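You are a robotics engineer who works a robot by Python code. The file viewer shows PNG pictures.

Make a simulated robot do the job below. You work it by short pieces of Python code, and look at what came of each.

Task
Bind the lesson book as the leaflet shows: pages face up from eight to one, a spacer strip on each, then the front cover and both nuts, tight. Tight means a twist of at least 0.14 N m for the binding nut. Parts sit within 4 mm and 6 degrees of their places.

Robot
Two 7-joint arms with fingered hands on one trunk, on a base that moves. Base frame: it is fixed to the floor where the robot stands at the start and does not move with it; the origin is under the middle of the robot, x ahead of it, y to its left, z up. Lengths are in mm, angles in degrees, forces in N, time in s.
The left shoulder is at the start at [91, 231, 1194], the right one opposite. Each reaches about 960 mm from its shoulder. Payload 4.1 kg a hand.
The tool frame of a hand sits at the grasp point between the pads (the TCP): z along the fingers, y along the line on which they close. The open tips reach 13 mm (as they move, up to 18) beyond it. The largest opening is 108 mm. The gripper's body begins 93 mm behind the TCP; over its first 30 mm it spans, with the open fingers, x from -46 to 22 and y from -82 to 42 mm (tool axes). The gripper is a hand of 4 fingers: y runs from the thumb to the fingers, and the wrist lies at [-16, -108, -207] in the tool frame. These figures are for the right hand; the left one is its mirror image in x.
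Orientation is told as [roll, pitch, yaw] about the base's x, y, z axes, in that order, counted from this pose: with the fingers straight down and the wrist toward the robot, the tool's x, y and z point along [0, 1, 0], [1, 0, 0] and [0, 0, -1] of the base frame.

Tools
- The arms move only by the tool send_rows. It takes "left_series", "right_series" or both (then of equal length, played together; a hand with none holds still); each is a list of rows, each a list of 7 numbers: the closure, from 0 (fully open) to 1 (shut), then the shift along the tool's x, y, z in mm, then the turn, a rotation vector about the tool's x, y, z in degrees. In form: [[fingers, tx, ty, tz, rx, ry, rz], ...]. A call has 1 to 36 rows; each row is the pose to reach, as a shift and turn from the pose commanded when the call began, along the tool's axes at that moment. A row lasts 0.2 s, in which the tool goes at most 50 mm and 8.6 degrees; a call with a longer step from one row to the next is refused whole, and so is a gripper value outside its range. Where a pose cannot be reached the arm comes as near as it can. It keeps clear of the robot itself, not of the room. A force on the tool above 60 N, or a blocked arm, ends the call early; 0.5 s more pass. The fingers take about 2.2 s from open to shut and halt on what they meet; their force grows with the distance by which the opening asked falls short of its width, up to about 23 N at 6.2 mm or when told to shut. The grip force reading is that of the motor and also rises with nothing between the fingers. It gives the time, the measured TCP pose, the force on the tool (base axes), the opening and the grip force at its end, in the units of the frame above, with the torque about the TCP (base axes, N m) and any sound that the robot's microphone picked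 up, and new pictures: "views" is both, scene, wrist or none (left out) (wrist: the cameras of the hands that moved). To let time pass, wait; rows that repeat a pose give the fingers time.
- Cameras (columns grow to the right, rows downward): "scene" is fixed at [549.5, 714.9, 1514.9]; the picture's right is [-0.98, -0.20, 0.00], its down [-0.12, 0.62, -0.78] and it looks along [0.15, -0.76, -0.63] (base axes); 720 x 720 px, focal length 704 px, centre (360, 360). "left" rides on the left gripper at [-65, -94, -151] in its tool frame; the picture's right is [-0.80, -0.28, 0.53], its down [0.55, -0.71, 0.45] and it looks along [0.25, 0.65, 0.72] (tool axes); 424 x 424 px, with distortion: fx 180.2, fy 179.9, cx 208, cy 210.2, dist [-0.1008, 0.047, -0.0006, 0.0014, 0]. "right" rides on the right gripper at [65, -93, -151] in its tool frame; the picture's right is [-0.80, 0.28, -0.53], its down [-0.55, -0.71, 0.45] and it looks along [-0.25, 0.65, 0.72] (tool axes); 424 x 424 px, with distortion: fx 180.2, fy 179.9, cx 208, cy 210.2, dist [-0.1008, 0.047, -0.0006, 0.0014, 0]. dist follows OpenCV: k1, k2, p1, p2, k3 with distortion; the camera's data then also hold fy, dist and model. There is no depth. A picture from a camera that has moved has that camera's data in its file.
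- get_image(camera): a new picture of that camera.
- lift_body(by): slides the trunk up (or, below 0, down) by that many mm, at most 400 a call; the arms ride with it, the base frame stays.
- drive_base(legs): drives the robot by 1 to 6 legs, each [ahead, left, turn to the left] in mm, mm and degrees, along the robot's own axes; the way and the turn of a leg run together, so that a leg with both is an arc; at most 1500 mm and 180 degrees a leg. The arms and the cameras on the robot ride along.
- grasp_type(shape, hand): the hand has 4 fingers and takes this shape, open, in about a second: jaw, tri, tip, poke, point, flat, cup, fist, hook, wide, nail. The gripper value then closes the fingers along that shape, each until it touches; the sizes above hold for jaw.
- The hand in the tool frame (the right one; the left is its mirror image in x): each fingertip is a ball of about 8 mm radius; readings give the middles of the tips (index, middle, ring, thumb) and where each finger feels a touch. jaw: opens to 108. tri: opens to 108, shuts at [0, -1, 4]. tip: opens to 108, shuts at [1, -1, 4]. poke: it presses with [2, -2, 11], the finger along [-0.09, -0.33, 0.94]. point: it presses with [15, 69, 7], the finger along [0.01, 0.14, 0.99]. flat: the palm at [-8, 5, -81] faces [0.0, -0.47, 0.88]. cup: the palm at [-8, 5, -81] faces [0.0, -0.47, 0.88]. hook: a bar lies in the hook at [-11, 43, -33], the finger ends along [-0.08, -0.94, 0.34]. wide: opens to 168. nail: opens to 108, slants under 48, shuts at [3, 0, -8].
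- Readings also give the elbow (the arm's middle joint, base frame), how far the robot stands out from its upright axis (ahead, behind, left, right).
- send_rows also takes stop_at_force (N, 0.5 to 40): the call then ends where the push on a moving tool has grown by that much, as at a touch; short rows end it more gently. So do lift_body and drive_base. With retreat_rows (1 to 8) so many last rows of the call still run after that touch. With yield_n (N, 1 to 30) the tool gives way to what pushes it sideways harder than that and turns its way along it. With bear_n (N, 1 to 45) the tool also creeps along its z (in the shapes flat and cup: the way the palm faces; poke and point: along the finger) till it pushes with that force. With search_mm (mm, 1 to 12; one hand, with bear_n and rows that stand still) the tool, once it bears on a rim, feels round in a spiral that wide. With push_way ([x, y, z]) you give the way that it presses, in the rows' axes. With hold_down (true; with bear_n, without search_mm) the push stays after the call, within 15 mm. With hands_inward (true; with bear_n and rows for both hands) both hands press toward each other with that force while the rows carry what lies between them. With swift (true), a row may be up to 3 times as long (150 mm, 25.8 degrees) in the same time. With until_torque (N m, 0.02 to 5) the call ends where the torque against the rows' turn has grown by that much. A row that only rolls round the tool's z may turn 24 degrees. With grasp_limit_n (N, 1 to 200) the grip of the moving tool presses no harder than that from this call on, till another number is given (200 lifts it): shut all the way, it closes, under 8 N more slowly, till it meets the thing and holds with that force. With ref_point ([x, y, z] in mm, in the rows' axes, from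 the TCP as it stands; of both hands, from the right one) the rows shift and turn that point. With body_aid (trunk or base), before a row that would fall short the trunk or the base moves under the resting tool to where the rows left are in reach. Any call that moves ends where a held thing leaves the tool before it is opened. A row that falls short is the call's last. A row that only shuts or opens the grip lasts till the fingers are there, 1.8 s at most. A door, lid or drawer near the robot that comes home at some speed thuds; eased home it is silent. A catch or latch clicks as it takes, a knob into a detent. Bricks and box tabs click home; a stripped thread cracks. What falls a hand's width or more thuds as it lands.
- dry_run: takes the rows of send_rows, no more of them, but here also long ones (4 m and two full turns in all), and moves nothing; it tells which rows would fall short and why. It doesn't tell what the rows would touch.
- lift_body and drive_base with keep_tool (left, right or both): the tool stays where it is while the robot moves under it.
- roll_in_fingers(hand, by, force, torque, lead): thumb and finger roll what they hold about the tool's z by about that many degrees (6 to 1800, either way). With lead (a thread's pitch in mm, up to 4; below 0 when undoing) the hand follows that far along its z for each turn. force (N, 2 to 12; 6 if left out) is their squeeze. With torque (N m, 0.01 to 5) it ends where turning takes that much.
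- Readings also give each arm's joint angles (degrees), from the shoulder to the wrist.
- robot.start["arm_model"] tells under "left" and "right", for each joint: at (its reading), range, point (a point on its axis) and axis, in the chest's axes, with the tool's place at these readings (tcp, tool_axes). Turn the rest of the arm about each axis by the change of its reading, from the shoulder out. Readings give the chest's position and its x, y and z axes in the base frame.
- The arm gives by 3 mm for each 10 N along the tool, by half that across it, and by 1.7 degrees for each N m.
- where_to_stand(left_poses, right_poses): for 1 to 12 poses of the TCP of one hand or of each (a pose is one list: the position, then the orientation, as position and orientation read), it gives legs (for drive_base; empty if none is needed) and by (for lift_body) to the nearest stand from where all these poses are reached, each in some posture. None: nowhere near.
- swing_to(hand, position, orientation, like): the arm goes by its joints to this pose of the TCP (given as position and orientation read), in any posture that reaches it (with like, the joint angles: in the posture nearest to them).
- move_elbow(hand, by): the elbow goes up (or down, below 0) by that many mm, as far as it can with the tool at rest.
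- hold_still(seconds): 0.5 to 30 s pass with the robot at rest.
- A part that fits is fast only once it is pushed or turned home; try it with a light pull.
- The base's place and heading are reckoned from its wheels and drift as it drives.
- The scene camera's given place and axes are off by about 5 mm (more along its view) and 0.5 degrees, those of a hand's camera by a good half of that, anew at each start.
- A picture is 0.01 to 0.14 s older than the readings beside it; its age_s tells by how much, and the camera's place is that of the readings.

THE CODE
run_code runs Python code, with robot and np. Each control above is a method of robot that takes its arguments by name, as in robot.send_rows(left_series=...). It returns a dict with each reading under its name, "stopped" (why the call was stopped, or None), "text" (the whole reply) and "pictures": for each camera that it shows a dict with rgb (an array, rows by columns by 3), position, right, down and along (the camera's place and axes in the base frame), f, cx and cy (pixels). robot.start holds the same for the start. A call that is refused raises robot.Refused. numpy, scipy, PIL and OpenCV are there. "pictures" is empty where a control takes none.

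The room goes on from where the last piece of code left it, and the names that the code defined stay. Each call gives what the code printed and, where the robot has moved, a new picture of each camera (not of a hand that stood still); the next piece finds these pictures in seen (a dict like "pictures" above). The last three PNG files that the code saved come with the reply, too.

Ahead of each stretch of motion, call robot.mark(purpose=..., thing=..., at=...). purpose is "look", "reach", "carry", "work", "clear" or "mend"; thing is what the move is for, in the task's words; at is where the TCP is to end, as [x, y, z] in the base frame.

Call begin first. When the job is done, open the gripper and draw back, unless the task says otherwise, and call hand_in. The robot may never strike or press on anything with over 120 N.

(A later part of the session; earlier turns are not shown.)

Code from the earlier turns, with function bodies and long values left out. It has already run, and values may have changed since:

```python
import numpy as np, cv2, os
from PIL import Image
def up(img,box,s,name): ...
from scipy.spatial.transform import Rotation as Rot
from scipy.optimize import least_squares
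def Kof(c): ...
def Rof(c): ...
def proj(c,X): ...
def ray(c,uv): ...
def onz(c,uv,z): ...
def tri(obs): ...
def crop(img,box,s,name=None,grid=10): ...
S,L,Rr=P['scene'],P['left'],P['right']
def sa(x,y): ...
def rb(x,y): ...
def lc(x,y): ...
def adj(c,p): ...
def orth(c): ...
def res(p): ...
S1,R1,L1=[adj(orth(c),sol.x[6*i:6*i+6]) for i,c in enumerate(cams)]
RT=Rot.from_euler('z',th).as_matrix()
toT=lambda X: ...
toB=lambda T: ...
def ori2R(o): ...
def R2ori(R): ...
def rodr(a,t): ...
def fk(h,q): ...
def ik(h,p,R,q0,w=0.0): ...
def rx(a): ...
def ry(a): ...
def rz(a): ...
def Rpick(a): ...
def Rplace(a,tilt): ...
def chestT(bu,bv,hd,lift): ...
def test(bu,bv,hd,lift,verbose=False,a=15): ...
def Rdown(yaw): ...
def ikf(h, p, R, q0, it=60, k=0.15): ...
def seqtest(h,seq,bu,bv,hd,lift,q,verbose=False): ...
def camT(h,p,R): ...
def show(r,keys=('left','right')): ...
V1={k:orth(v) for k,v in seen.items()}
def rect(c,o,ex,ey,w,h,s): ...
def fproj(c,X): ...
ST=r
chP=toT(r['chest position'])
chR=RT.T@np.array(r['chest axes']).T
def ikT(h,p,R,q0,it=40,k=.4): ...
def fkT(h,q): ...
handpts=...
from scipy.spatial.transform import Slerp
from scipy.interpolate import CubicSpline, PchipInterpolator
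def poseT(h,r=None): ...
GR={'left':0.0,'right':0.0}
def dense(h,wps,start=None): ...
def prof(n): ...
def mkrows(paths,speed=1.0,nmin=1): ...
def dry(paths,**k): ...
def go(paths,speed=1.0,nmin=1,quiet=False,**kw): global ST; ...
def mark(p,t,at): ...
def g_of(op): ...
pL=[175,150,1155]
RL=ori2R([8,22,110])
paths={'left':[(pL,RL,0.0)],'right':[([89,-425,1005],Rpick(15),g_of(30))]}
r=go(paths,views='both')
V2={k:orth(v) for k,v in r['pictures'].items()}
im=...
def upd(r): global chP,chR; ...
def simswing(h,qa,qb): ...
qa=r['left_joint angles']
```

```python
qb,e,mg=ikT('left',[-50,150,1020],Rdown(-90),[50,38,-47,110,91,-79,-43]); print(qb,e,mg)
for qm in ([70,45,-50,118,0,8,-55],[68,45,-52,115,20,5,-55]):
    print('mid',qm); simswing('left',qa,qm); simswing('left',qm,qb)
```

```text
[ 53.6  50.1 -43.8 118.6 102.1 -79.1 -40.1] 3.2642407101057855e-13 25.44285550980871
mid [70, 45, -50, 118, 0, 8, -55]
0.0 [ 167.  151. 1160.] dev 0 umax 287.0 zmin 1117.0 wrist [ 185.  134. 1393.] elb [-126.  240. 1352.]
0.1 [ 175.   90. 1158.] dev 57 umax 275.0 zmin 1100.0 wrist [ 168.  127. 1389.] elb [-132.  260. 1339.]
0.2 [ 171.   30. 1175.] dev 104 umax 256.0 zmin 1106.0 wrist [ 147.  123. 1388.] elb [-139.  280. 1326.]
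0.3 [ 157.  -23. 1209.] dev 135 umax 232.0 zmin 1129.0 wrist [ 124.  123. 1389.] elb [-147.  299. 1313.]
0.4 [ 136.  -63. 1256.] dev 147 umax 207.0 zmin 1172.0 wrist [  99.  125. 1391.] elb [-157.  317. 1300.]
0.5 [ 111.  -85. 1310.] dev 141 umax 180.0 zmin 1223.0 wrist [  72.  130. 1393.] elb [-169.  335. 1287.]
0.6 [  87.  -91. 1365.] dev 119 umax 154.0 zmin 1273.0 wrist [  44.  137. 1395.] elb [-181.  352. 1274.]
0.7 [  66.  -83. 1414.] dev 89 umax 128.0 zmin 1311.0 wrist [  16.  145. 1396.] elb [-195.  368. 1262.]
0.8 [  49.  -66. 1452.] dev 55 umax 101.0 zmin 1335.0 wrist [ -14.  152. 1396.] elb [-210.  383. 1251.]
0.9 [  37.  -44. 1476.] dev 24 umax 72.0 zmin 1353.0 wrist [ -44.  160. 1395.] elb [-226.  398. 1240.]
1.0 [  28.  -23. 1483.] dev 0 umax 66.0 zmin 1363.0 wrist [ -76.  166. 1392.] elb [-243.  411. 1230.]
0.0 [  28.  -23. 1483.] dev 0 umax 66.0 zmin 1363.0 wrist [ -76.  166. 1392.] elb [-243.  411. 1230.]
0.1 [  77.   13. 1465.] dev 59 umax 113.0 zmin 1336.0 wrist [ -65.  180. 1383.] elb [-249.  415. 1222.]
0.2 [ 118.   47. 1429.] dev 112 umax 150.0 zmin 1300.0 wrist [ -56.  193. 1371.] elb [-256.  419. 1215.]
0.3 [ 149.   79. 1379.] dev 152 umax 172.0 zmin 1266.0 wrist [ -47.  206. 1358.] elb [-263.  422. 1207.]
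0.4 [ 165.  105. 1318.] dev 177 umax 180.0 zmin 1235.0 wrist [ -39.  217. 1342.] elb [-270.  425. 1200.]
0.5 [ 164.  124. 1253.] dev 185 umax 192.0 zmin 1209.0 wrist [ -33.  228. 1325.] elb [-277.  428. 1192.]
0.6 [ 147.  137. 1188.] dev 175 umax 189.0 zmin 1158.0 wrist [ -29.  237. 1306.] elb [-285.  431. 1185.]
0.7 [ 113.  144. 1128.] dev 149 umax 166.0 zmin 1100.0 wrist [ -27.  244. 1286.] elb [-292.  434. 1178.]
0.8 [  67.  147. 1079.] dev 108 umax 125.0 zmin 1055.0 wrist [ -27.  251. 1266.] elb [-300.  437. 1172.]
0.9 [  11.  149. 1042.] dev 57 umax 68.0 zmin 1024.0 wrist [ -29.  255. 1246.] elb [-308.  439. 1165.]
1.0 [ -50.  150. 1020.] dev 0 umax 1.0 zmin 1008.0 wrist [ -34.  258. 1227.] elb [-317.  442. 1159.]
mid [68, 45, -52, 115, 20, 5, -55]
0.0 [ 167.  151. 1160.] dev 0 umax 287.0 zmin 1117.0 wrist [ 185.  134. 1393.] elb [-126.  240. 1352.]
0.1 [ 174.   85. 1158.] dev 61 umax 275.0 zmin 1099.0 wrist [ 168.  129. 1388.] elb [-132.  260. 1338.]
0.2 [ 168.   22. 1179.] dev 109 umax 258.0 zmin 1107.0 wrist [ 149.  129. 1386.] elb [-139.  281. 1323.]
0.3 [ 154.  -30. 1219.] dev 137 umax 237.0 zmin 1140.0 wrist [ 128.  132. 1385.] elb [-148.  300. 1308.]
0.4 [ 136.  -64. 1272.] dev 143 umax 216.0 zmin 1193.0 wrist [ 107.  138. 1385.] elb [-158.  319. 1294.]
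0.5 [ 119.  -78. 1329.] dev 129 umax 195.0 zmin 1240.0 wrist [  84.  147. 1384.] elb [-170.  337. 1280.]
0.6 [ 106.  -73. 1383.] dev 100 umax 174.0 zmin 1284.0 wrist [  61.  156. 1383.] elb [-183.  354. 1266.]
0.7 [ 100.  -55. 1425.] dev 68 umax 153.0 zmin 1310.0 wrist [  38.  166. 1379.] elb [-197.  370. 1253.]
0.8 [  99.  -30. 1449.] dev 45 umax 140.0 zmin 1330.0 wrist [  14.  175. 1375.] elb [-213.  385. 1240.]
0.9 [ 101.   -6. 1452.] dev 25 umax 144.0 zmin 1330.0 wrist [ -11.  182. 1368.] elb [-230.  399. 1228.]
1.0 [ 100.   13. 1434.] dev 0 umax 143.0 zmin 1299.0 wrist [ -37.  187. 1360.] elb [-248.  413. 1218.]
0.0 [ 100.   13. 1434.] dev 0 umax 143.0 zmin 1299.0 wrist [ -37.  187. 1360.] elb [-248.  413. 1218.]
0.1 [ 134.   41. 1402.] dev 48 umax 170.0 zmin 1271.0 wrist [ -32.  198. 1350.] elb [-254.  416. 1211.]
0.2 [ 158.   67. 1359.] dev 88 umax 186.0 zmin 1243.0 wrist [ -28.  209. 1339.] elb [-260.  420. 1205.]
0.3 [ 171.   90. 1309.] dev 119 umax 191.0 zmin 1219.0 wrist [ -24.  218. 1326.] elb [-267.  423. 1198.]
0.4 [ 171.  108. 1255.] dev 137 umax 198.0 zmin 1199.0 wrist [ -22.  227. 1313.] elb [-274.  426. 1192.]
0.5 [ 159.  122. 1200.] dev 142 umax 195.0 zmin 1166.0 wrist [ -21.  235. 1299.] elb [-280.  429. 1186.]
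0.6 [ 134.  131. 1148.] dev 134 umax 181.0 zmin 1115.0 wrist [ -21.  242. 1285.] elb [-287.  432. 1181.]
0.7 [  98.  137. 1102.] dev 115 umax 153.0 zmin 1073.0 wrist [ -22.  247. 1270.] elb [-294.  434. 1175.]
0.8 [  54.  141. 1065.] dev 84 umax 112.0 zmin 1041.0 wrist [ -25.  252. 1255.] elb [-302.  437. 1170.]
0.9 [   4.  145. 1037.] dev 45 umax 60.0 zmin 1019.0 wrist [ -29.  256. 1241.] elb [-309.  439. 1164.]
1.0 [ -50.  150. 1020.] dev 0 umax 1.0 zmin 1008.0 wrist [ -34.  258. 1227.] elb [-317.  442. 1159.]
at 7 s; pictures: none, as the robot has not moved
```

```python
qA=np.array([64,42,-58,112,-70,32,-60.]); qB=np.array([54,48,-47,118,95,-55,-42.])
pA,RA,_=fkT('left',qA); pB,RB,_=fkT('left',qB); print(pA,R2ori(RA),pB,R2ori(RB))
simswing('left',qA,qB); simswing('left',qA,qb)
p1,R1_,_=fkT('left',np.array(qa)*.5+qA*.5); print(p1)
d=dry({'left':[(p1+[0,0,20],R1_,0.3),(pA,RA,0.6)]})
```

```text
[ -22.7 -100.2 1236.7] [-122.7   59.4  -28.4] [  27.6   90.3 1045.1] [ 16.  -14.7 -85.2]
0.0 [ -23. -100. 1237.] dev 0 umax 35.0 zmin 1134.0 wrist [ -87.  123. 1266.] elb [-247.  402. 1183.]
0.1 [  -5.  -82. 1300.] dev 68 umax 44.0 zmin 1191.0 wrist [ -82.  138. 1280.] elb [-252.  406. 1179.]
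0.2 [  30.  -48. 1346.] dev 132 umax 69.0 zmin 1230.0 wrist [ -74.  155. 1291.] elb [-258.  409. 1176.]
0.3 [  73.   -4. 1366.] dev 188 umax 105.0 zmin 1247.0 wrist [ -64.  172. 1296.] elb [-264.  412. 1172.]
0.4 [ 118.   42. 1357.] dev 230 umax 143.0 zmin 1247.0 wrist [ -53.  190. 1296.] elb [-270.  415. 1169.]
0.5 [ 154.   82. 1322.] dev 249 umax 176.0 zmin 1210.0 wrist [ -42.  206. 1290.] elb [-275.  419. 1166.]
0.6 [ 173.  110. 1266.] dev 240 umax 187.0 zmin 1177.0 wrist [ -33.  220. 1280.] elb [-281.  422. 1163.]
0.7 [ 171.  124. 1200.] dev 205 umax 198.0 zmin 1151.0 wrist [ -26.  231. 1266.] elb [-288.  425. 1160.]
0.8 [ 144.  122. 1134.] dev 149 umax 188.0 zmin 1097.0 wrist [ -22.  239. 1250.] elb [-294.  428. 1158.]
0.9 [  95.  109. 1079.] dev 78 umax 149.0 zmin 1041.0 wrist [ -23.  242. 1232.] elb [-300.  430. 1155.]
1.0 [  28.   90. 1045.] dev 0 umax 86.0 zmin 1010.0 wrist [ -27.  242. 1214.] elb [-306.  433. 1152.]
0.0 [ -23. -100. 1237.] dev 0 umax 35.0 zmin 1134.0 wrist [ -87.  123. 1266.] elb [-247.  402. 1183.]
0.1 [   3.  -76. 1310.] dev 81 umax 52.0 zmin 1199.0 wrist [ -82.  140. 1283.] elb [-253.  407. 1180.]
0.2 [  46.  -31. 1360.] dev 157 umax 88.0 zmin 1241.0 wrist [ -74.  159. 1295.] elb [-260.  411. 1177.]
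0.3 [  97.   26. 1375.] dev 222 umax 133.0 zmin 1257.0 wrist [ -64.  179. 1301.] elb [-267.  415. 1174.]
0.4 [ 144.   84. 1355.] dev 270 umax 175.0 zmin 1245.0 wrist [ -53.  199. 1302.] elb [-274.  419. 1171.]
0.5 [ 175.  132. 1303.] dev 290 umax 201.0 zmin 1208.0 wrist [ -43.  218. 1298.] elb [-281.  423. 1169.]
0.6 [ 182.  164. 1231.] dev 278 umax 213.0 zmin 1178.0 wrist [ -34.  233. 1288.] elb [-288.  427. 1167.]
0.7 [ 160.  177. 1154.] dev 236 umax 208.0 zmin 1120.0 wrist [ -28.  246. 1275.] elb [-295.  431. 1165.]
0.8 [ 109.  175. 1085.] dev 170 umax 168.0 zmin 1056.0 wrist [ -26.  254. 1259.] elb [-302.  435. 1163.]
0.9 [  36.  162. 1039.] dev 88 umax 96.0 zmin 1017.0 wrist [ -28.  258. 1243.] elb [-309.  438. 1161.]
1.0 [ -50.  150. 1020.] dev 0 umax 1.0 zmin 1008.0 wrist [ -34.  258. 1227.] elb [-317.  442. 1159.]
[ 139.6   -9.5 1114.1]
14 rows: every row is in reach
left fingertips at the last pose, as now bent (base frame): [[606.0, -133.0, 1189.0], [590.0, -130.0, 1180.0], [575.0, -123.0, 1171.0], [553.0, -80.0, 1286.0]]
at 7 s; pictures: scene
```

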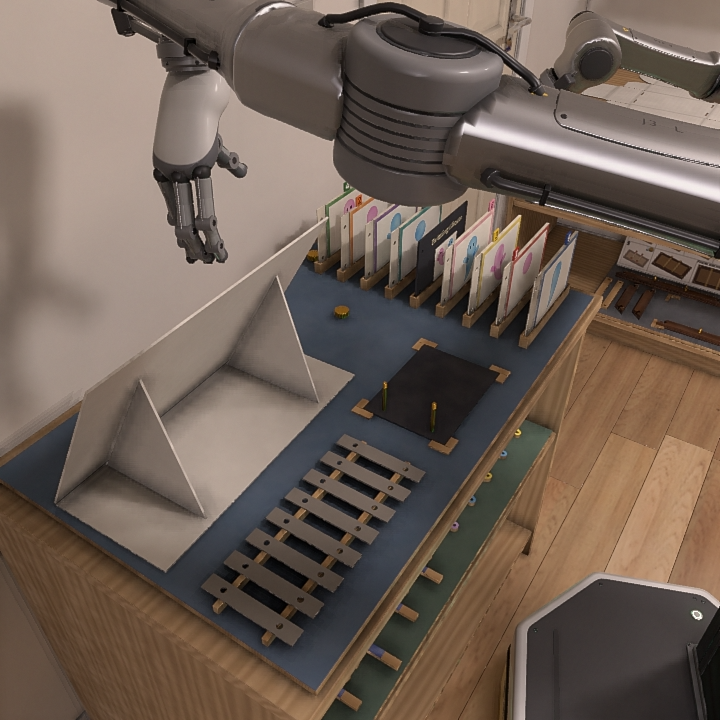

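```python
qA=np.array([64,45,-54,112,-5,24,-56.])
pA,RA,_=fkT('left',qA); print(pA); simswing('left',qA,qb)
p1,R1_,_=fkT('left',np.array(qa)*.55+qA*.45); print(p1)
paths={'left':[(p1+[0,30,0],R1_,0.3),(pA,RA,0.6)]}
d=robot.dry_run(**mkrows(paths)); print(d['text'])
if 'every row is in reach' in d['text']:
    mark('reach','spacer strip',pA)
    r=go(paths); upd(r)
    simswing('left',r['left_joint angles'],qb)
```

```text
[  37.9  -15.9 1396.6]
0.0 [  38.  -16. 1397.] dev 0 umax 83.0 zmin 1280.0 wrist [ -43.  191. 1322.] elb [-259.  416. 1193.]
0.1 [  86.   20. 1396.] dev 60 umax 129.0 zmin 1273.0 wrist [ -38.  203. 1319.] elb [-265.  419. 1189.]
0.2 [ 128.   57. 1376.] dev 114 umax 165.0 zmin 1244.0 wrist [ -33.  215. 1314.] elb [-270.  421. 1186.]
0.3 [ 160.   90. 1338.] dev 157 umax 187.0 zmin 1217.0 wrist [ -28.  226. 1306.] elb [-276.  424. 1182.]
0.4 [ 177.  117. 1287.] dev 185 umax 193.0 zmin 1192.0 wrist [ -25.  235. 1297.] elb [-281.  427. 1178.]
0.5 [ 177.  136. 1228.] dev 194 umax 203.0 zmin 1173.0 wrist [ -22.  243. 1287.] elb [-287.  430. 1175.]
0.6 [ 159.  146. 1168.] dev 185 umax 201.0 zmin 1134.0 wrist [ -21.  250. 1275.] elb [-293.  432. 1172.]
0.7 [ 124.  151. 1113.] dev 157 umax 178.0 zmin 1081.0 wrist [ -22.  254. 1263.] elb [-299.  435. 1168.]
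0.8 [  75.  150. 1068.] dev 115 umax 134.0 zmin 1042.0 wrist [ -24.  257. 1251.] elb [-305.  437. 1165.]
0.9 [  15.  149. 1036.] dev 61 umax 74.0 zmin 1017.0 wrist [ -28.  259. 1239.] elb [-311.  439. 1162.]
1.0 [ -50.  150. 1020.] dev 0 umax 1.0 zmin 1008.0 wrist [ -34.  258. 1227.] elb [-317.  442. 1159.]
[ 119.6  -46.5 1220.5]
every row is in reach
left fingertips at the last pose, as now bent (base frame): [[641.0, -93.0, 1363.0], [626.0, -89.0, 1372.0], [610.0, -81.0, 1379.0], [695.0, -7.0, 1432.0]]
t 11.5 stopped: None
left T [  38.7  -14.7 1394.6] ori [141.4, 30.6, -130.0] F [-0.2, 0.0, 0.7] M [0.02, -0.01, 0.0] open 40.7 gf 0.1 q [51.7, 25.3, -26.6, 103.1, -54.6, 43.6, -15.3]
0.0 [  34.  -12. 1398.] dev 0 umax 79.0 zmin 1281.0 wrist [ -47.  194. 1322.] elb [-236.  332. 1085.]
0.1 [  48.   28. 1440.] dev 60 umax 95.0 zmin 1295.0 wrist [ -47.  209. 1326.] elb [-242.  345. 1092.]
0.2 [  78.   72. 1458.] dev 113 umax 123.0 zmin 1283.0 wrist [ -44.  224. 1327.] elb [-249.  358. 1098.]
0.3 [ 118.  113. 1448.] dev 159 umax 156.0 zmin 1265.0 wrist [ -39.  236. 1326.] elb [-256.  370. 1105.]
0.4 [ 158.  143. 1410.] dev 198 umax 184.0 zmin 1241.0 wrist [ -32.  247. 1320.] elb [-264.  381. 1113.]
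0.5 [ 185.  161. 1347.] dev 221 umax 202.0 zmin 1216.0 wrist [ -26.  254. 1311.] elb [-272.  393. 1121.]
0.6 [ 191.  166. 1269.] dev 223 umax 228.0 zmin 1193.0 wrist [ -22.  259. 1299.] elb [-280.  404. 1128.]
0.7 [ 168.  162. 1186.] dev 200 umax 225.0 zmin 1138.0 wrist [ -19.  262. 1284.] elb [-289.  414. 1137.]
0.8 [ 116.  155. 1111.] dev 152 umax 183.0 zmin 1074.0 wrist [ -20.  263. 1267.] elb [-298.  424. 1145.]
0.9 [  40.  149. 1054.] dev 84 umax 105.0 zmin 1031.0 wrist [ -25.  262. 1249.] elb [-308.  433. 1154.]
1.0 [ -51.  151. 1024.] dev 0 umax 0.0 zmin 1012.0 wrist [ -35.  259. 1231.] elb [-317.  442. 1163.]
at 11 s; pictures: scene, left
```

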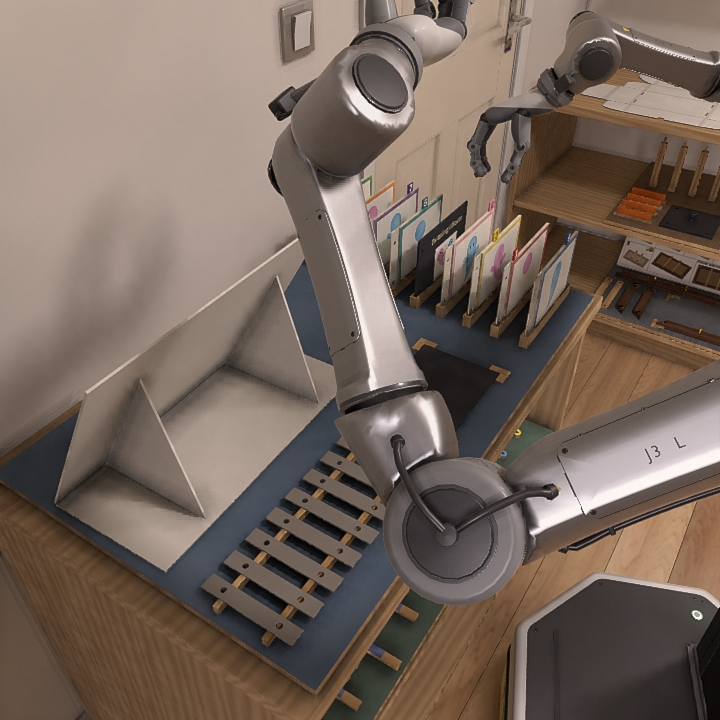

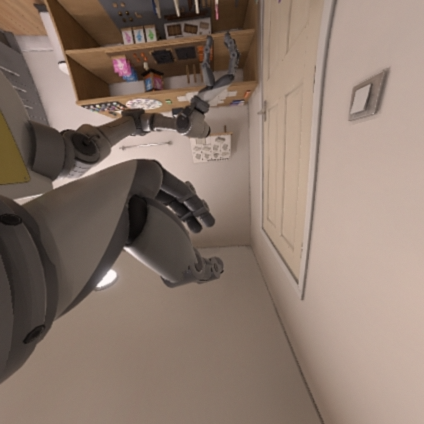

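```python
qB=np.array([52,38,-38,116,88,-56,-36.])
pB,RB,_=fkT('left',qB); print(pB,R2ori(RB)); simswing('left',r['left_joint angles'],qB)
```

```text
[  67.5   46.5 1103.8] [ 19.8 -23.4 -82.7]
0.0 [  34.  -12. 1398.] dev 0 umax 79.0 zmin 1281.0 wrist [ -47.  194. 1322.] elb [-236.  332. 1085.]
0.1 [  42.   20. 1438.] dev 52 umax 90.0 zmin 1295.0 wrist [ -46.  205. 1325.] elb [-239.  339. 1088.]
0.2 [  64.   56. 1460.] dev 97 umax 113.0 zmin 1287.0 wrist [ -42.  216. 1326.] elb [-243.  345. 1091.]
0.3 [  96.   89. 1461.] dev 135 umax 142.0 zmin 1273.0 wrist [ -36.  225. 1324.] elb [-247.  352. 1094.]
0.4 [ 132.  113. 1441.] dev 165 umax 171.0 zmin 1254.0 wrist [ -29.  232. 1319.] elb [-251.  358. 1097.]
0.5 [ 165.  125. 1400.] dev 186 umax 192.0 zmin 1233.0 wrist [ -22.  236. 1312.] elb [-254.  364. 1100.]
0.6 [ 185.  124. 1345.] dev 188 umax 204.0 zmin 1212.0 wrist [ -15.  237. 1302.] elb [-258.  370. 1103.]
0.7 [ 188.  112. 1280.] dev 169 umax 221.0 zmin 1194.0 wrist [ -10.  236. 1289.] elb [-263.  376. 1107.]
0.8 [ 170.   91. 1213.] dev 130 umax 219.0 zmin 1153.0 wrist [  -7.  231. 1275.] elb [-267.  382. 1110.]
0.9 [ 128.   67. 1152.] dev 72 umax 187.0 zmin 1098.0 wrist [  -6.  225. 1260.] elb [-271.  388. 1113.]
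1.0 [  67.   46. 1104.] dev 0 umax 128.0 zmin 1058.0 wrist [ -10.  217. 1245.] elb [-276.  393. 1117.]
at 11 s; pictures: none, as the robot has not moved
```

```python
pB=np.array([10,70,1170.]); RB=ori2R([19.8,-28,-82.7])
qB,e,mg=ikT('left',pB,RB,qB,k=0.05); print(qB,e,mg); simswing('left',r['left_joint angles'],qB)
```

```text
[ 49.7  45.5 -28.9 126.   95.6 -56.  -30.7] 3.838483928576234e-13 17.961269410519776
0.0 [  34.  -12. 1398.] dev 0 umax 79.0 zmin 1281.0 wrist [ -47.  194. 1322.] elb [-236.  332. 1085.]
0.1 [  34.   27. 1445.] dev 61 umax 83.0 zmin 1301.0 wrist [ -52.  212. 1330.] elb [-243.  343. 1089.]
0.2 [  48.   70. 1473.] dev 113 umax 98.0 zmin 1298.0 wrist [ -55.  229. 1335.] elb [-250.  354. 1093.]
0.3 [  72.  109. 1482.] dev 152 umax 120.0 zmin 1289.0 wrist [ -55.  243. 1338.] elb [-257.  364. 1097.]
0.4 [ 101.  137. 1469.] dev 179 umax 142.0 zmin 1277.0 wrist [ -54.  254. 1338.] elb [-265.  375. 1102.]
0.5 [ 127.  152. 1437.] dev 192 umax 157.0 zmin 1263.0 wrist [ -53.  262. 1336.] elb [-272.  385. 1107.]
0.6 [ 143.  151. 1389.] dev 189 umax 164.0 zmin 1248.0 wrist [ -52.  267. 1331.] elb [-280.  394. 1112.]
0.7 [ 142.  137. 1333.] dev 167 umax 171.0 zmin 1236.0 wrist [ -53.  267. 1325.] elb [-289.  403. 1117.]
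0.8 [ 120.  115. 1273.] dev 127 umax 166.0 zmin 1208.0 wrist [ -55.  265. 1316.] elb [-297.  412. 1123.]
0.9 [  75.   90. 1216.] dev 70 umax 132.0 zmin 1158.0 wrist [ -60.  259. 1306.] elb [-306.  421. 1128.]
1.0 [  10.   70. 1170.] dev 0 umax 70.0 zmin 1120.0 wrist [ -68.  251. 1296.] elb [-314.  429. 1134.]
at 11 s; pictures: none, as the robot has not moved
```

```python
mark('reach','spacer strip',pB)
try:
    r=robot.swing_to(hand='left',position=[float(x) for x in toB(pB)],orientation=[float(x) for x in R2ori(RT@RB)],like=[float(x) for x in qB])
    ST={**ST,**r}; upd(r); show(r)
except robot.Refused as ex: print('refused',ex)
```

```text
t 14.9 stopped: None
left T [  10.1   69.6 1170. ] ori [19.7, -27.8, -104.6] F [0.5, 1.1, -0.5] M [0.0, 0.02, 0.01] open 43.8 gf 0.1 q [55.9, 53.8, -37.7, 126.8, 101.1, -45.9, -32.0]
right T [  88.3 -424.4 1006.9] ori [15.1, -0.2, -22.0] F [0.1, 0.7, 0.2] M [0.0, 0.0, 0.01] open 28.9 gf 0.0 q [-25.7, 64.4, 32.6, 120.7, -114.3, 66.8, -143.5]
at 15 s; pictures: scene, left
```

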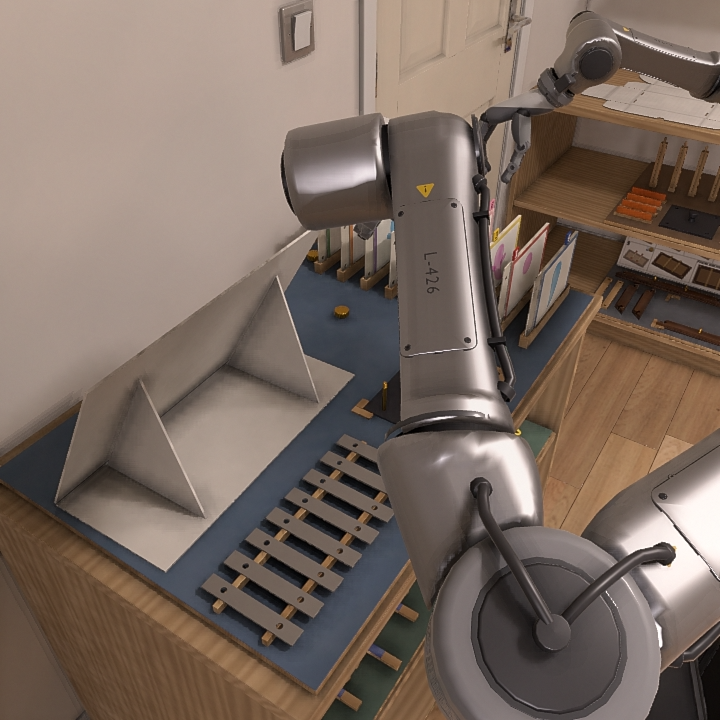

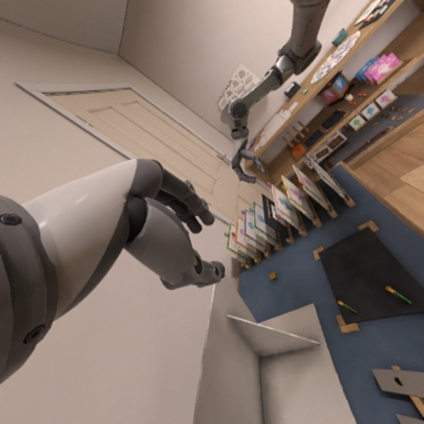

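```python
def s4(x,y): return (180+(x+.5)/4-.5,410+(y+.5)/4-.5)
for zz in (815,):
    for n,c in [('s0',[(659,96),(620,131),(955,288),(984,249)]),('s1',[(596,163),(556,200),(893,364),(926,324)]),('s4',[(384,388),(342,430),(692,629),(730,578)]),('s7',[(133,652),(83,706),(450,941),(496,882)])]:
        print(n,[toT(onz(S1,s4(*p),zz))[:2].round(1).tolist() for p in c])
    hs=[((701,140),(902,237)),((638,211),(842,312)),((571,285),(778,391)),((500,362),(711,474)),((426,445),(638,565)),((347,531),(563,658)),((262,624),(482,759)),((175,720),(398,864))]
    for a_,b_ in hs: print(toT(onz(S1,s4(*a_),zz))[:2],toT(onz(S1,s4(*b_),zz))[:2])
    print('rails',[toT(onz(S1,s4(*p),812))[:2] for p in [(737,127),(146,783),(910,207),(343,912)]])
crop(S['rgb'],(190,540,330,660),8,'a.png')
```

```text
s0 [[54.2, 82.3], [55.8, 103.6], [-76.2, 101.5], [-75.8, 81.6]]
s1 [[53.8, 120.5], [55.1, 141.8], [-75.6, 139.7], [-76.0, 119.8]]
s4 [[53.0, 236.1], [53.5, 256.1], [-77.4, 255.7], [-76.9, 235.1]]
s7 [[52.7, 351.0], [52.3, 371.9], [-77.9, 370.3], [-77.9, 350.2]]
[30.  91.8] [-50.5  92. ]
[ 29.2 130.7] [-50.9 130.4]
[ 28.9 169.3] [-51.1 168.8]
[ 28.8 207.6] [-51.3 206.9]
[ 28.2 246.3] [-51.6 246.3]
[ 28.1 284.4] [-51.9 284.2]
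[ 27.9 323.3] [-52.2 322.9]
[ 27.5 360.9] [-52.6 360.6]
rails [array([24.7, 77.4]), array([ 22.4, 379. ]), array([-44.5,  76.5]), array([-47.8, 378.4])]
at 15 s; pictures: a.png
```

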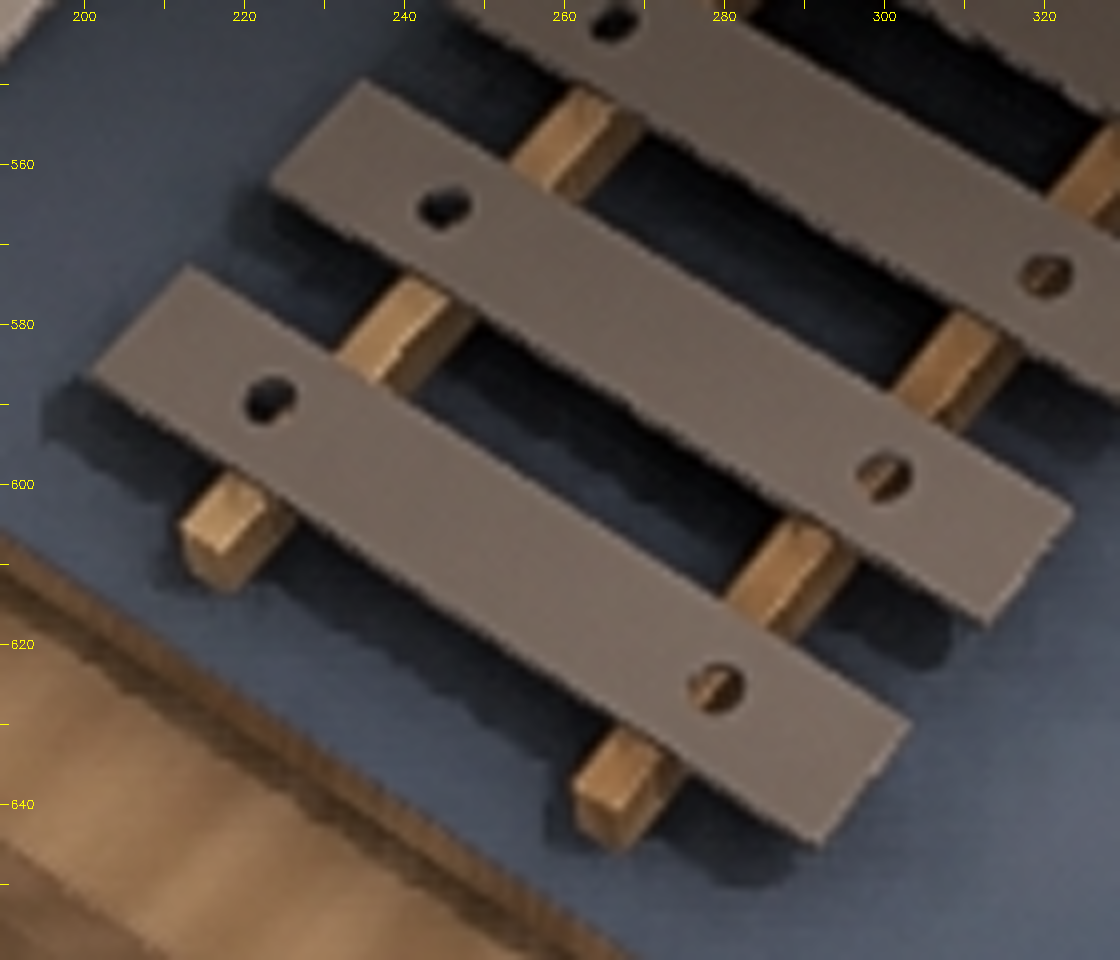

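```python
mark('reach','spacer strip',[-11,110,880])
for h in('left','right'):
    r=robot.grasp_type(shape='tri',hand=h); ST={**ST,**r}; GR[h]=0.0
print(r['left_fingertips'],r['right_fingertips'])
pr,Rr_=poseT('right')
paths={'left':[([-15,100,1010],rx(-8)@Rdown(-90),0.4),([-11,100,880],Rdown(-90),g_of(26))],'right':[([88,-418,985],Rpick(15),g_of(30))]}
d=robot.dry_run(**mkrows(paths)); print(d['text'])
if 'every row is in reach' in d['text']:
    r=go(paths,views='both'); upd(r); print(r['left_fingertips'],r['right_fingertips'],toT(r['left_elbow']))
    V3={k:orth(v) for k,v in r['pictures'].items()}
    crop(V3['left']['rgb'],(150,130,424,424),4,'a.png'); crop(V3['right']['rgb'],(0,100,300,400),3.6,'b.png')
```

```text
[[-10.5, 61.3, 3.7], [10.6, 60.7, 4.1], [26.2, -8.0, -59.3], [7.0, -60.7, 2.1]] [[9.7, 61.4, 4.5], [-9.5, 61.6, 5.6], [-26.7, -7.8, -55.8], [-6.7, -61.1, 1.9]]
every row is in reach
left fingertips at the last pose, as now bent (base frame): [[632.0, 24.0, 876.0], [651.0, 17.0, 876.0], [692.0, 75.0, 939.0], [693.0, 131.0, 877.0]]
right fingertips at the last pose, as now bent (base frame): [[621.0, -452.0, 983.0], [614.0, -469.0, 978.0], [538.0, -474.0, 1031.0], [502.0, -423.0, 981.0]]
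t 19.8 stopped: None
left T [-12.4  99.5 878.7] ori [0.1, -0.1, -111.9] F [-0.1, 0.6, 0.6] M [0.01, 0.01, 0.02] open 26.0 gf 0.1 q [53.7, 41.3, -63.0, 106.8, 92.0, -63.8, -46.9]
right T [  86.8 -419.1  985.1] ori [15.1, -0.2, -22.0] F [0.3, 0.2, 0.0] M [-0.01, 0.0, -0.02] open 30.7 gf 0.0 q [-25.2, 63.0, 29.4, 120.5, -117.1, 65.0, -143.3]
[[-9.1, 21.0, 3.4], [8.8, 20.7, 4.4], [27.6, -8.2, -60.0], [0.3, -20.6, 3.4]] [[8.9, 22.2, 4.6], [-8.3, 23.0, 3.8], [-27.3, -7.7, -58.9], [-1.4, -24.0, 3.2]] [-280.5  398.4 1120.9]
at 20 s; pictures: scene, right, left, a.png, b.png
```

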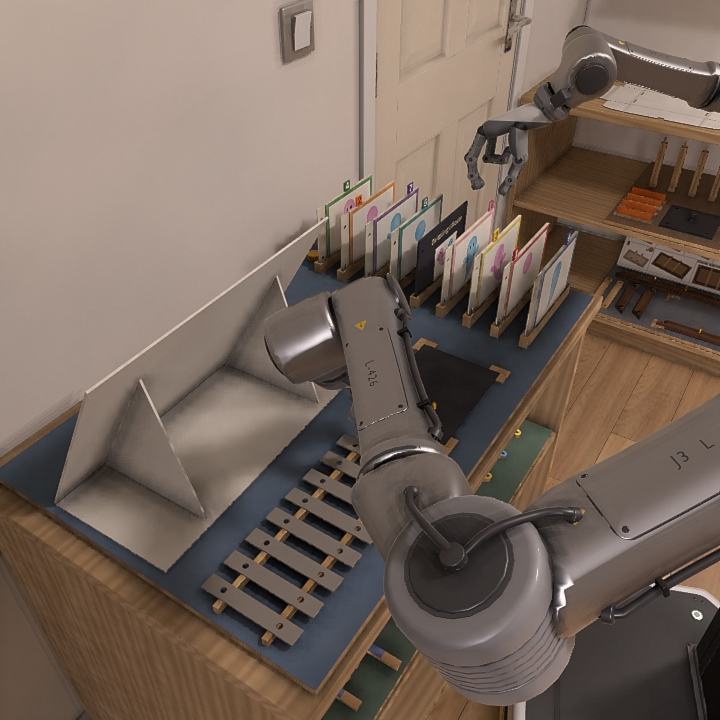

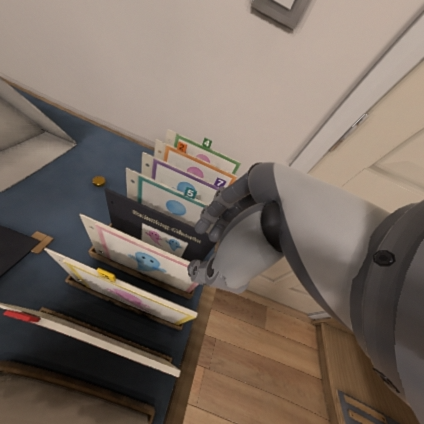

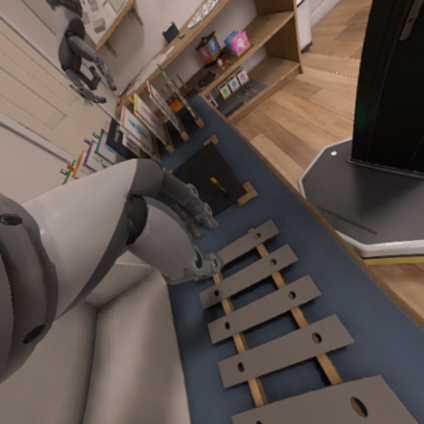

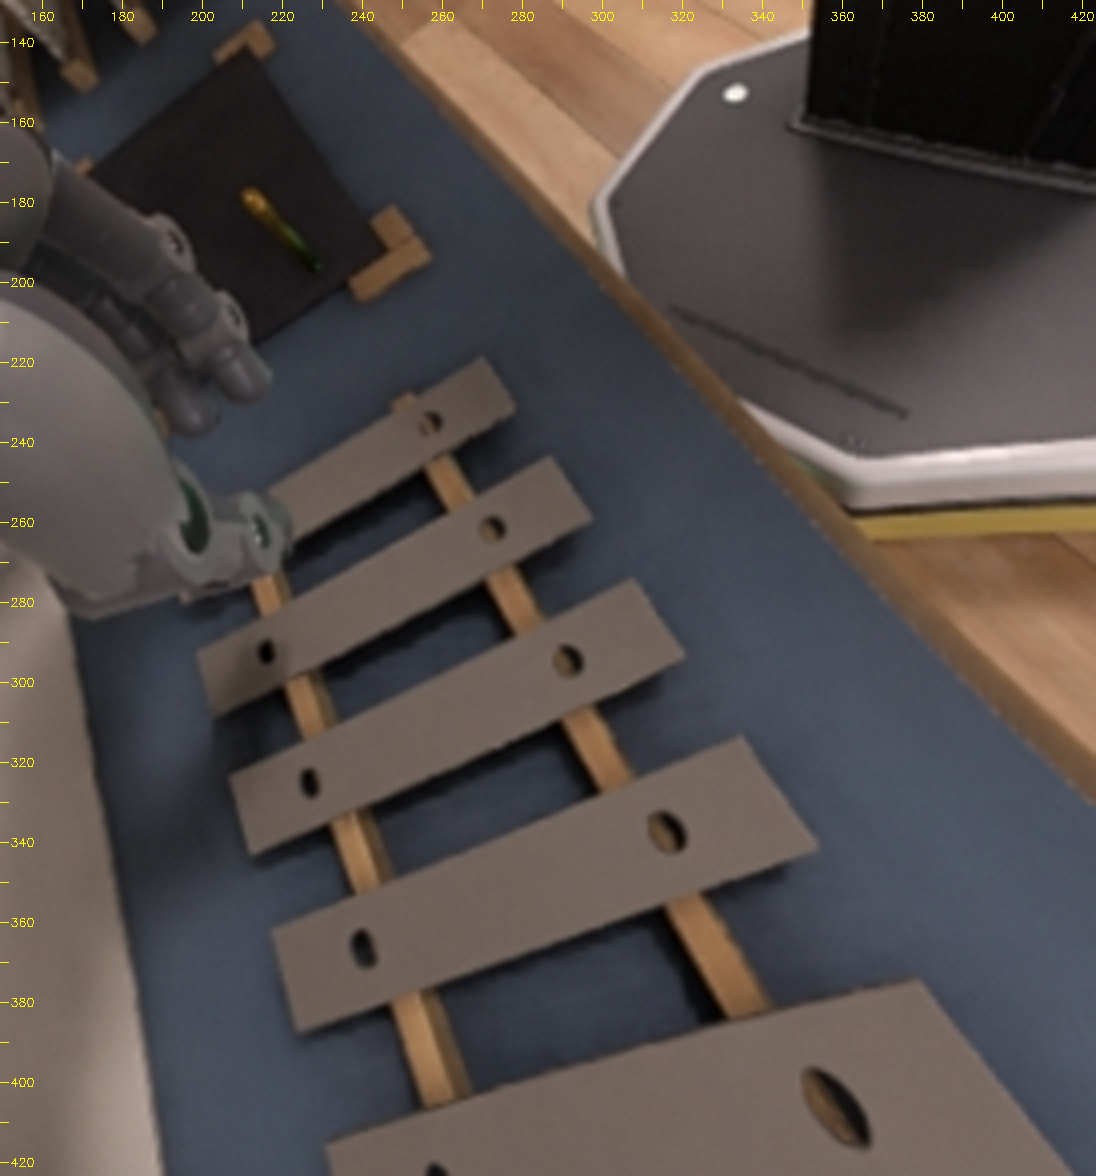

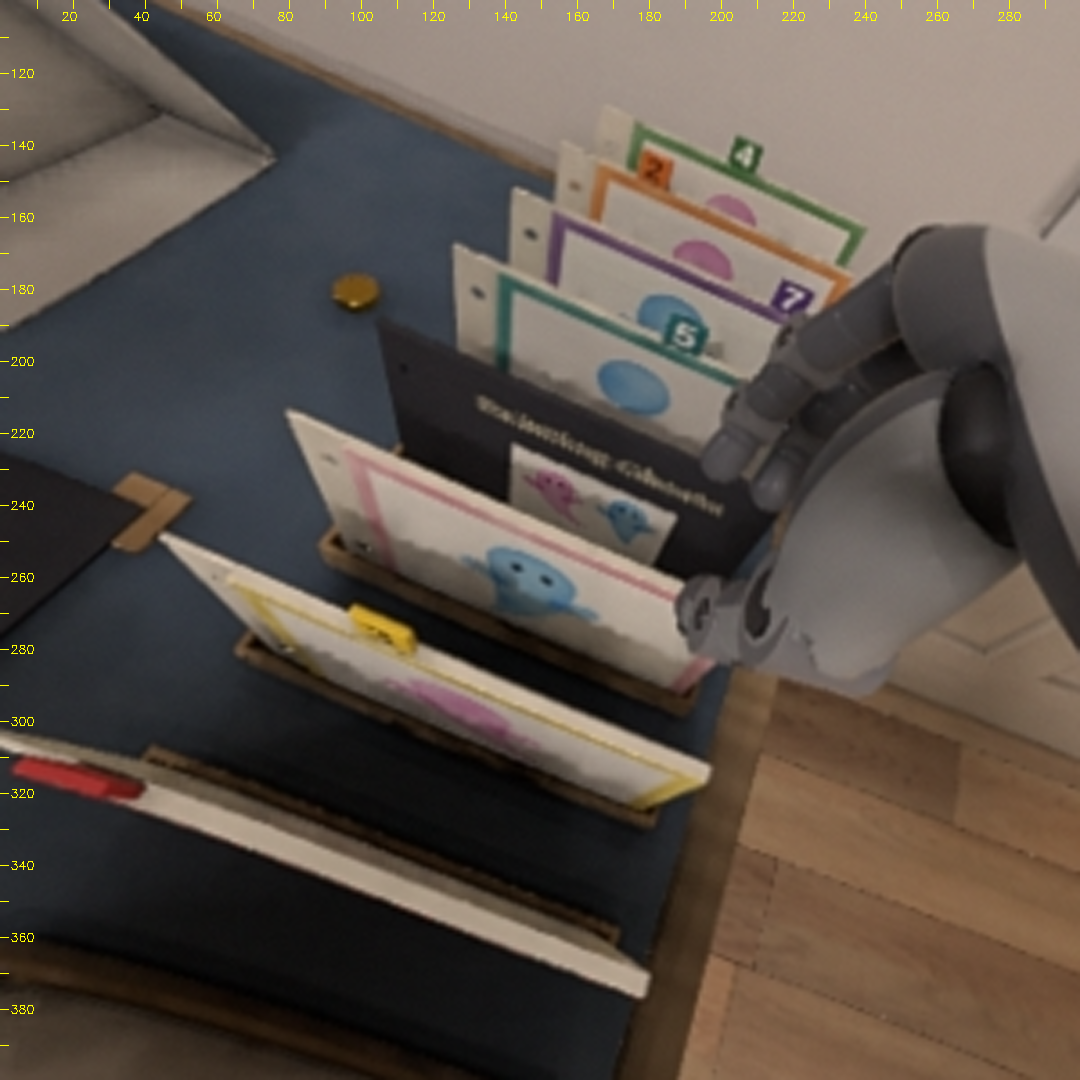

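```python
from scipy.ndimage import map_coordinates, gaussian_filter
maskH={}
mL=np.zeros((424,424),np.uint8)
cv2.fillPoly(mL,[np.array([(0,188),(20,199),(138,154),(162,156),(198,182),(222,224),(212,238),(226,256),(236,305),(230,324),(190,294),(165,290),(125,256),(72,314),(0,390)])],1)
mLt=np.zeros((424,424),np.uint8)
cv2.fillPoly(mLt,[np.array([(0,188),(20,199),(138,154),(162,156),(198,182),(221,224),(212,234),(200,241),(197,250),(218,250),(227,262),(222,276),(170,288),(125,256),(72,314),(0,390)])],1)
mR=np.zeros((424,424),np.uint8)
cv2.fillPoly(mR,[np.array([(423,196),(392,205),(280,159),(250,158),(225,180),(203,198),(190,228),(200,240),(205,255),(185,257),(176,315),(190,326),(250,295),(286,262),(340,325),(423,410)])],1)
mRt=np.zeros((424,424),np.uint8)
cv2.fillPoly(mRt,[np.array([(423,196),(392,205),(280,159),(250,158),(225,180),(203,203),(190,228),(204,240),(210,255),(186,257),(184,275),(195,286),(245,296),(286,262),(340,325),(423,410)])],1)
def toTcam(c):
    c=orth(c); d=dict(c); d['position']=toT(c['position'])
    for k in('right','down','along'): d[k]=RT.T@c[k]
    return d
def camadj(c,p):  # p: shift and turn in the camera's own axes
    Rc=Rof(c).T; R2=Rc@Rot.from_rotvec(np.radians(p[3:6])).as_matrix(); d=dict(c)
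    d['position']=c['position']+Rc@np.asarray(p[:3]); d['right'],d['down'],d['along']=R2.T; return d
def camworld(c,p):
    R=rz(p[2]); d=dict(c); d['position']=R@c['position']+np.array([p[0],p[1],0])
    for k in('right','down','along'): d[k]=R@c[k]
    return d
# object: dict(c=centre,R=axes,h=half sizes,circ=[(local centre, radius, normal axis idx)], seg=[(a,b)] )
def samples(o,campos,step):
    # returns local sample descriptors: (kind, data)
    cl=o['R'].T@(campos-o['c']); h=o['h']; out=[]
    if o.get('sil',True):
      for ax in range(3):
        a,b=[i for i in range(3) if i!=ax]
        if 2*h[ax]<8: continue
        for sa_ in(-1,1):
            for sb in(-1,1):
                fa=sa_*cl[a]>h[a]; fb=sb*cl[b]>h[b]
                if fa!=fb:
                    n=int(max(3,min(14,2*h[ax]/step)))
                    for t in np.linspace(-.88,.88,n):
                        s=np.zeros(3);s[ax]=t;s[a]=sa_;s[b]=sb;d=np.zeros(3);d[ax]=1
                        out.append(np.r_[0,s,d,0])
    for i,(cc,rad) in enumerate(o.get('circ',[])):
        if cl[2]>cc[2]:
            for t in np.linspace(0,2*np.pi,10,endpoint=False):
                out.append(np.r_[1,np.cos(t),np.sin(t),0,-np.sin(t),np.cos(t),0,i])
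    for i,(a,b) in enumerate(o.get('seg',[])):
        d=np.array(b,float)-a; n=int(max(3,min(14,np.linalg.norm(d)/step)))
        if cl[2]>a[2]:
            for t in np.linspace(.06,.94,n): out.append(np.r_[2,t,0,0,d/np.linalg.norm(d),i])
    return np.array(out).reshape(-1,8)
def spts(o,D):
    X=D[:,1:4]*o['h']; k=D[:,0]; i=D[:,7].astype(int)
    if (k==1).any():
        C=np.array([c for c,_ in o['circ']],float); Rd=np.array([r_ for _,r_ in o['circ']]); m=k==1
        X[m]=C[i[m]]+D[m,1:4]*Rd[i[m],None]
    if (k==2).any():
        A=np.array([a for a,_ in o['seg']],float);B=np.array([b for _,b in o['seg']],float); m=k==2
        X[m]=A[i[m]]+(B-A)[i[m]]*D[m,1:2]
    return X@o['R'].T+o['c']
def occl(X,campos,o,grow=1.0):
    a=(X-o['c'])@o['R']; b=(campos-o['c'])@o['R']; d=b-a; h=o['h']+grow
    with np.errstate(divide='ignore',invalid='ignore'):
        t1=(-h-a)/d;t2=(h-a)/d
    tn=np.minimum(t1,t2).max(1);tf=np.maximum(t1,t2).min(1)
    return (tn<tf)&(tn>0.004)&(tn<1)
def prep(c):
    if '_im' not in c: c['_im']=[gaussian_filter(c['rgb'][...,k].astype(float),0.5) for k in range(3)]
    return c['_im']
def findedge(ims,p,n,rad,thr=4):
    ts=np.arange(-rad-.5,rad+.51,.25); Q=p[:,None,:]+ts[None,:,None]*n[:,None,:]
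    tg=np.c_[-n[:,1],n[:,0]]
    V=np.stack([sum(map_coordinates(im,[Q[...,1]+k*tg[:,1:2],Q[...,0]+k*tg[:,0:1]],order=1,mode='nearest') for k in(-.5,0,.5))/3 for im in ims],-1)
    G=np.linalg.norm(V[:,4:]-V[:,:-4],axis=-1); tt=ts[2:-2]
    Gw=G*np.exp(-.5*(tt/(rad*1.0))**2); j=Gw.argmax(1); ar=np.arange(len(p))
    # centroid around the peak
    W=np.clip(G-0.6*G[ar,j][:,None],0,None)*(np.abs(tt[None]-tt[j][:,None])<=1.25)
    t=(W*tt).sum(1)/(W.sum(1)+1e-9)
    return t,(G[ar,j]>thr)&(j>0)&(j<len(tt)-1)
def efit(par,free,build,views,rads=(4,2.5,1.5,1.5),step=12,extra=None,sig=0.45,prior0=None):
    # par: dict name->array ; free: dict name->prior sigma ; build(par)->dict of objects ; views: list of (camfun,mask,names or None)
    par={k:np.array(v,float).reshape(-1) for k,v in par.items()}; keys=list(free)
    sg=np.concatenate([np.broadcast_to(np.array(free[k],float),par[k].shape) for k in keys]); act=sg>0
    pk=lambda pr:np.concatenate([pr[k] for k in keys])
    x0=pk({**par,**(prior0 or {})}); x=pk(par)
    def un(z):
        y=x.copy(); y[act]=z; pr=dict(par);i=0
        for k in keys: pr[k]=y[i:i+len(par[k])];i+=len(par[k])
        return pr
    z=x[act].copy()
    for rad in rads:
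        pr=un(z); ob=build(pr); M=[]
        for vi,(cf,mask,nm) in enumerate(views):
            c=cf(pr); ims=prep(c); H,W=ims[0].shape
            for k,o in ob.items():
                if o.get('ghost') or (nm is not None and k not in nm): continue
                D=samples(o,c['position'],step)
                if not len(D): continue
                X=spts(o,D); dv=X-c['position']; ok=(dv@c['along'])/np.linalg.norm(dv,axis=1)>.45
                p=fproj(c,X); ok&=(p>4).all(1)&(p<W-5).all(1)
                if mask is not None: ok[ok]&=mask[p[ok,1].astype(int),p[ok,0].astype(int)]==0
                for k2,o2 in ob.items():
                    if k2!=k and ok.any(): ok&=~occl(X,c['position'],o2)
                if not ok.any(): continue
                D,X,p=D[ok],X[ok],p[ok]; tg=fproj(c,X+.3*D[:,4:7]@o['R'].T)-p; tg/=np.linalg.norm(tg,axis=1)[:,None]; n=np.c_[tg[:,1],-tg[:,0]]
                t,g=findedge(ims,p,n,rad)
                if g.any(): M.append((vi,k,D[g],(p+t[:,None]*n)[g],n[g]))
        def f(z,raw=False):
            pr=un(z); ob=build(pr); cs=[v[0](pr) for v in views]; rr=[]
            for vi,k,D,q,n in M: rr.append(((fproj(cs[vi],spts(ob[k],D))-q)*n).sum(1))
            if raw: return rr
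            e=np.concatenate(rr)/sig; e=np.sign(e)*np.sqrt(2*np.log1p(e*e/2))
            return np.r_[e,(z-x0[act])/sg[act],extra(pr) if extra else []]
        s=least_squares(f,z,max_nfev=8,x_scale='jac'); z=s.x
    rr=f(z,True); info=dict(M=M,rr=rr,views=views,build=build)
    sd=np.zeros(len(x)); sd[act]=np.sqrt(np.diag(np.linalg.inv(s.jac.T@s.jac))); i=0; info['sd']={}
    for k in keys: info['sd'][k]=sd[i:i+len(par[k])];i+=len(par[k])
    info['stat']=[(vi,int(sum(len(r_) for m,r_ in zip(M,rr) if m[0]==vi)),round(float(np.median(np.abs(np.concatenate([[0]]+[r_ for m,r_ in zip(M,rr) if m[0]==vi])))),2)) for vi in range(len(views))]
    return un(z),info
def overlay(c,ob,box,s,name,pts=(),names=None,marks=None):
    im=crop(c['rgb'],box,s); f=lambda p:tuple(np.round(((p-box[:2])+.5)*s*16-8).astype(int))
    for k,o in ob.items():
        if o.get('ghost') or (names is not None and k not in names): continue
        D=samples(o,c['position'],5)
        if not len(D): continue
        X=spts(o,D); dv=X-c['position']; X=X[(dv@c['along'])/np.linalg.norm(dv,axis=1)>.4]
        for p in (fproj(c,X) if len(X) else []): cv2.circle(im,f(p),20,(255,0,0),-1,cv2.LINE_AA,4)
    for X in pts: cv2.circle(im,f(fproj(c,np.array(X,float))[0]),40,(0,255,255),-1,cv2.LINE_AA,4)
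    if name: Image.fromarray(im).save(name)
    return im
RV=np.array([[0,-1,0],[0,0,1],[-1,0,0.]]).T   # upright page: x to the fore-edge, y to its top edge, z = face
def page_obj(c,R,pd):
    Lp,Hp,tb,ts,ho,hr=pd  # centre of the back face at c
    return dict(c=np.array(c)+R[:,2]*tb/2,R=R,h=np.array([Lp/2,Hp/2,tb/2]),circ=[((-Lp/2+ho,s*40,-tb/2+ts),hr) for s in(-1,1)])
def world(pr):
    ob={}; zt=pr['zt'][0]
    Ls,Ws,ts,hr,hs=pr['sd']
    for i in range(8):
        u,v,a=pr['s%d'%i]; ob['s%d'%i]=dict(c=np.array([u,v,zt+hs-ts/2]),R=rz(a),h=np.array([Ls,Ws,ts])/2,circ=[((s*40,0,ts/2),hr) for s in(-1,1)])
    u,v,a=pr['bk']; Lb,Wb,tb,ho=pr['bd']; R=rz(a)
    ob['back']=dict(c=np.array([u,v,zt+tb/2])+R@[0,ho-Lb/2,0],R=R,h=np.array([Wb,Lb,tb])/2)
    for i in range(9):
        pu,pv,ln,yw=pr['p%d'%i]; R=rz(yw)@ry(ln)@RV
        ob['p%d'%i]=page_obj(np.array([pu,pv,zt+pr['pz'][0]])+R[:,1]*pr['pd'][1]/2,R,pr['pd'])
        ob['rack%d'%i]=dict(c=np.array([pu-2,pv,zt+10]),R=np.eye(3),h=np.array([8,97,10.]),ghost=True)
    ob['board']=dict(c=np.array([236,168,934.]),R=rz(1.6)@ry(-29.6),h=np.array([4,213,156.]),ghost=True)
    return ob
par={'zt':[801],'sd':[130,20,2,3.5,14],'bk':[0,0,0],'bd':[184,134,3,13],'pz':[1],'pd':[180,130,4.5,2,11,3.5],'heL':np.zeros(6),'heR':np.zeros(6),'sc':np.zeros(6),'drv':np.zeros(3)}
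for i in range(8): par['s%d'%i]=[-10.3-.3*i,92+38.4*i,0]
for i in range(9): par['p%d'%i]=[-65.5+52.25*i,-353.5,0,0]
Sc=toTcam(S); S1t=toTcam(S1)
par['sc']=np.r_[Rof(Sc)@(S1t['position']-Sc['position']),np.degrees(Rot.from_matrix(Rof(Sc)@Rof(S1t).T).as_rotvec())]
raw={'S1':toTcam(V1['scene']),'L0':toTcam(L),'R0':toTcam(Rr),'L1':toTcam(V1['left']),'R1':toTcam(V1['right']),'R2':toTcam(V2['right']),'L3':toTcam(V3['left']),'R3':toTcam(V3['right'])}
for c in raw.values(): prep(c)
ob=world({k:np.array(v,float) for k,v in par.items()})
overlay(raw['L3'],ob,(150,130,424,424),3.5,'a.png',pts=[(-40,0,857),(40,0,857)])
overlay(raw['R3'],ob,(0,100,300,400),3.5,'b.png')
overlay(raw['L1'],ob,(150,200,424,424),3.5,'c.png',pts=[(-40,0,857),(40,0,857)])
```

```text
at 20 s; pictures: a.png, b.png, c.png
```

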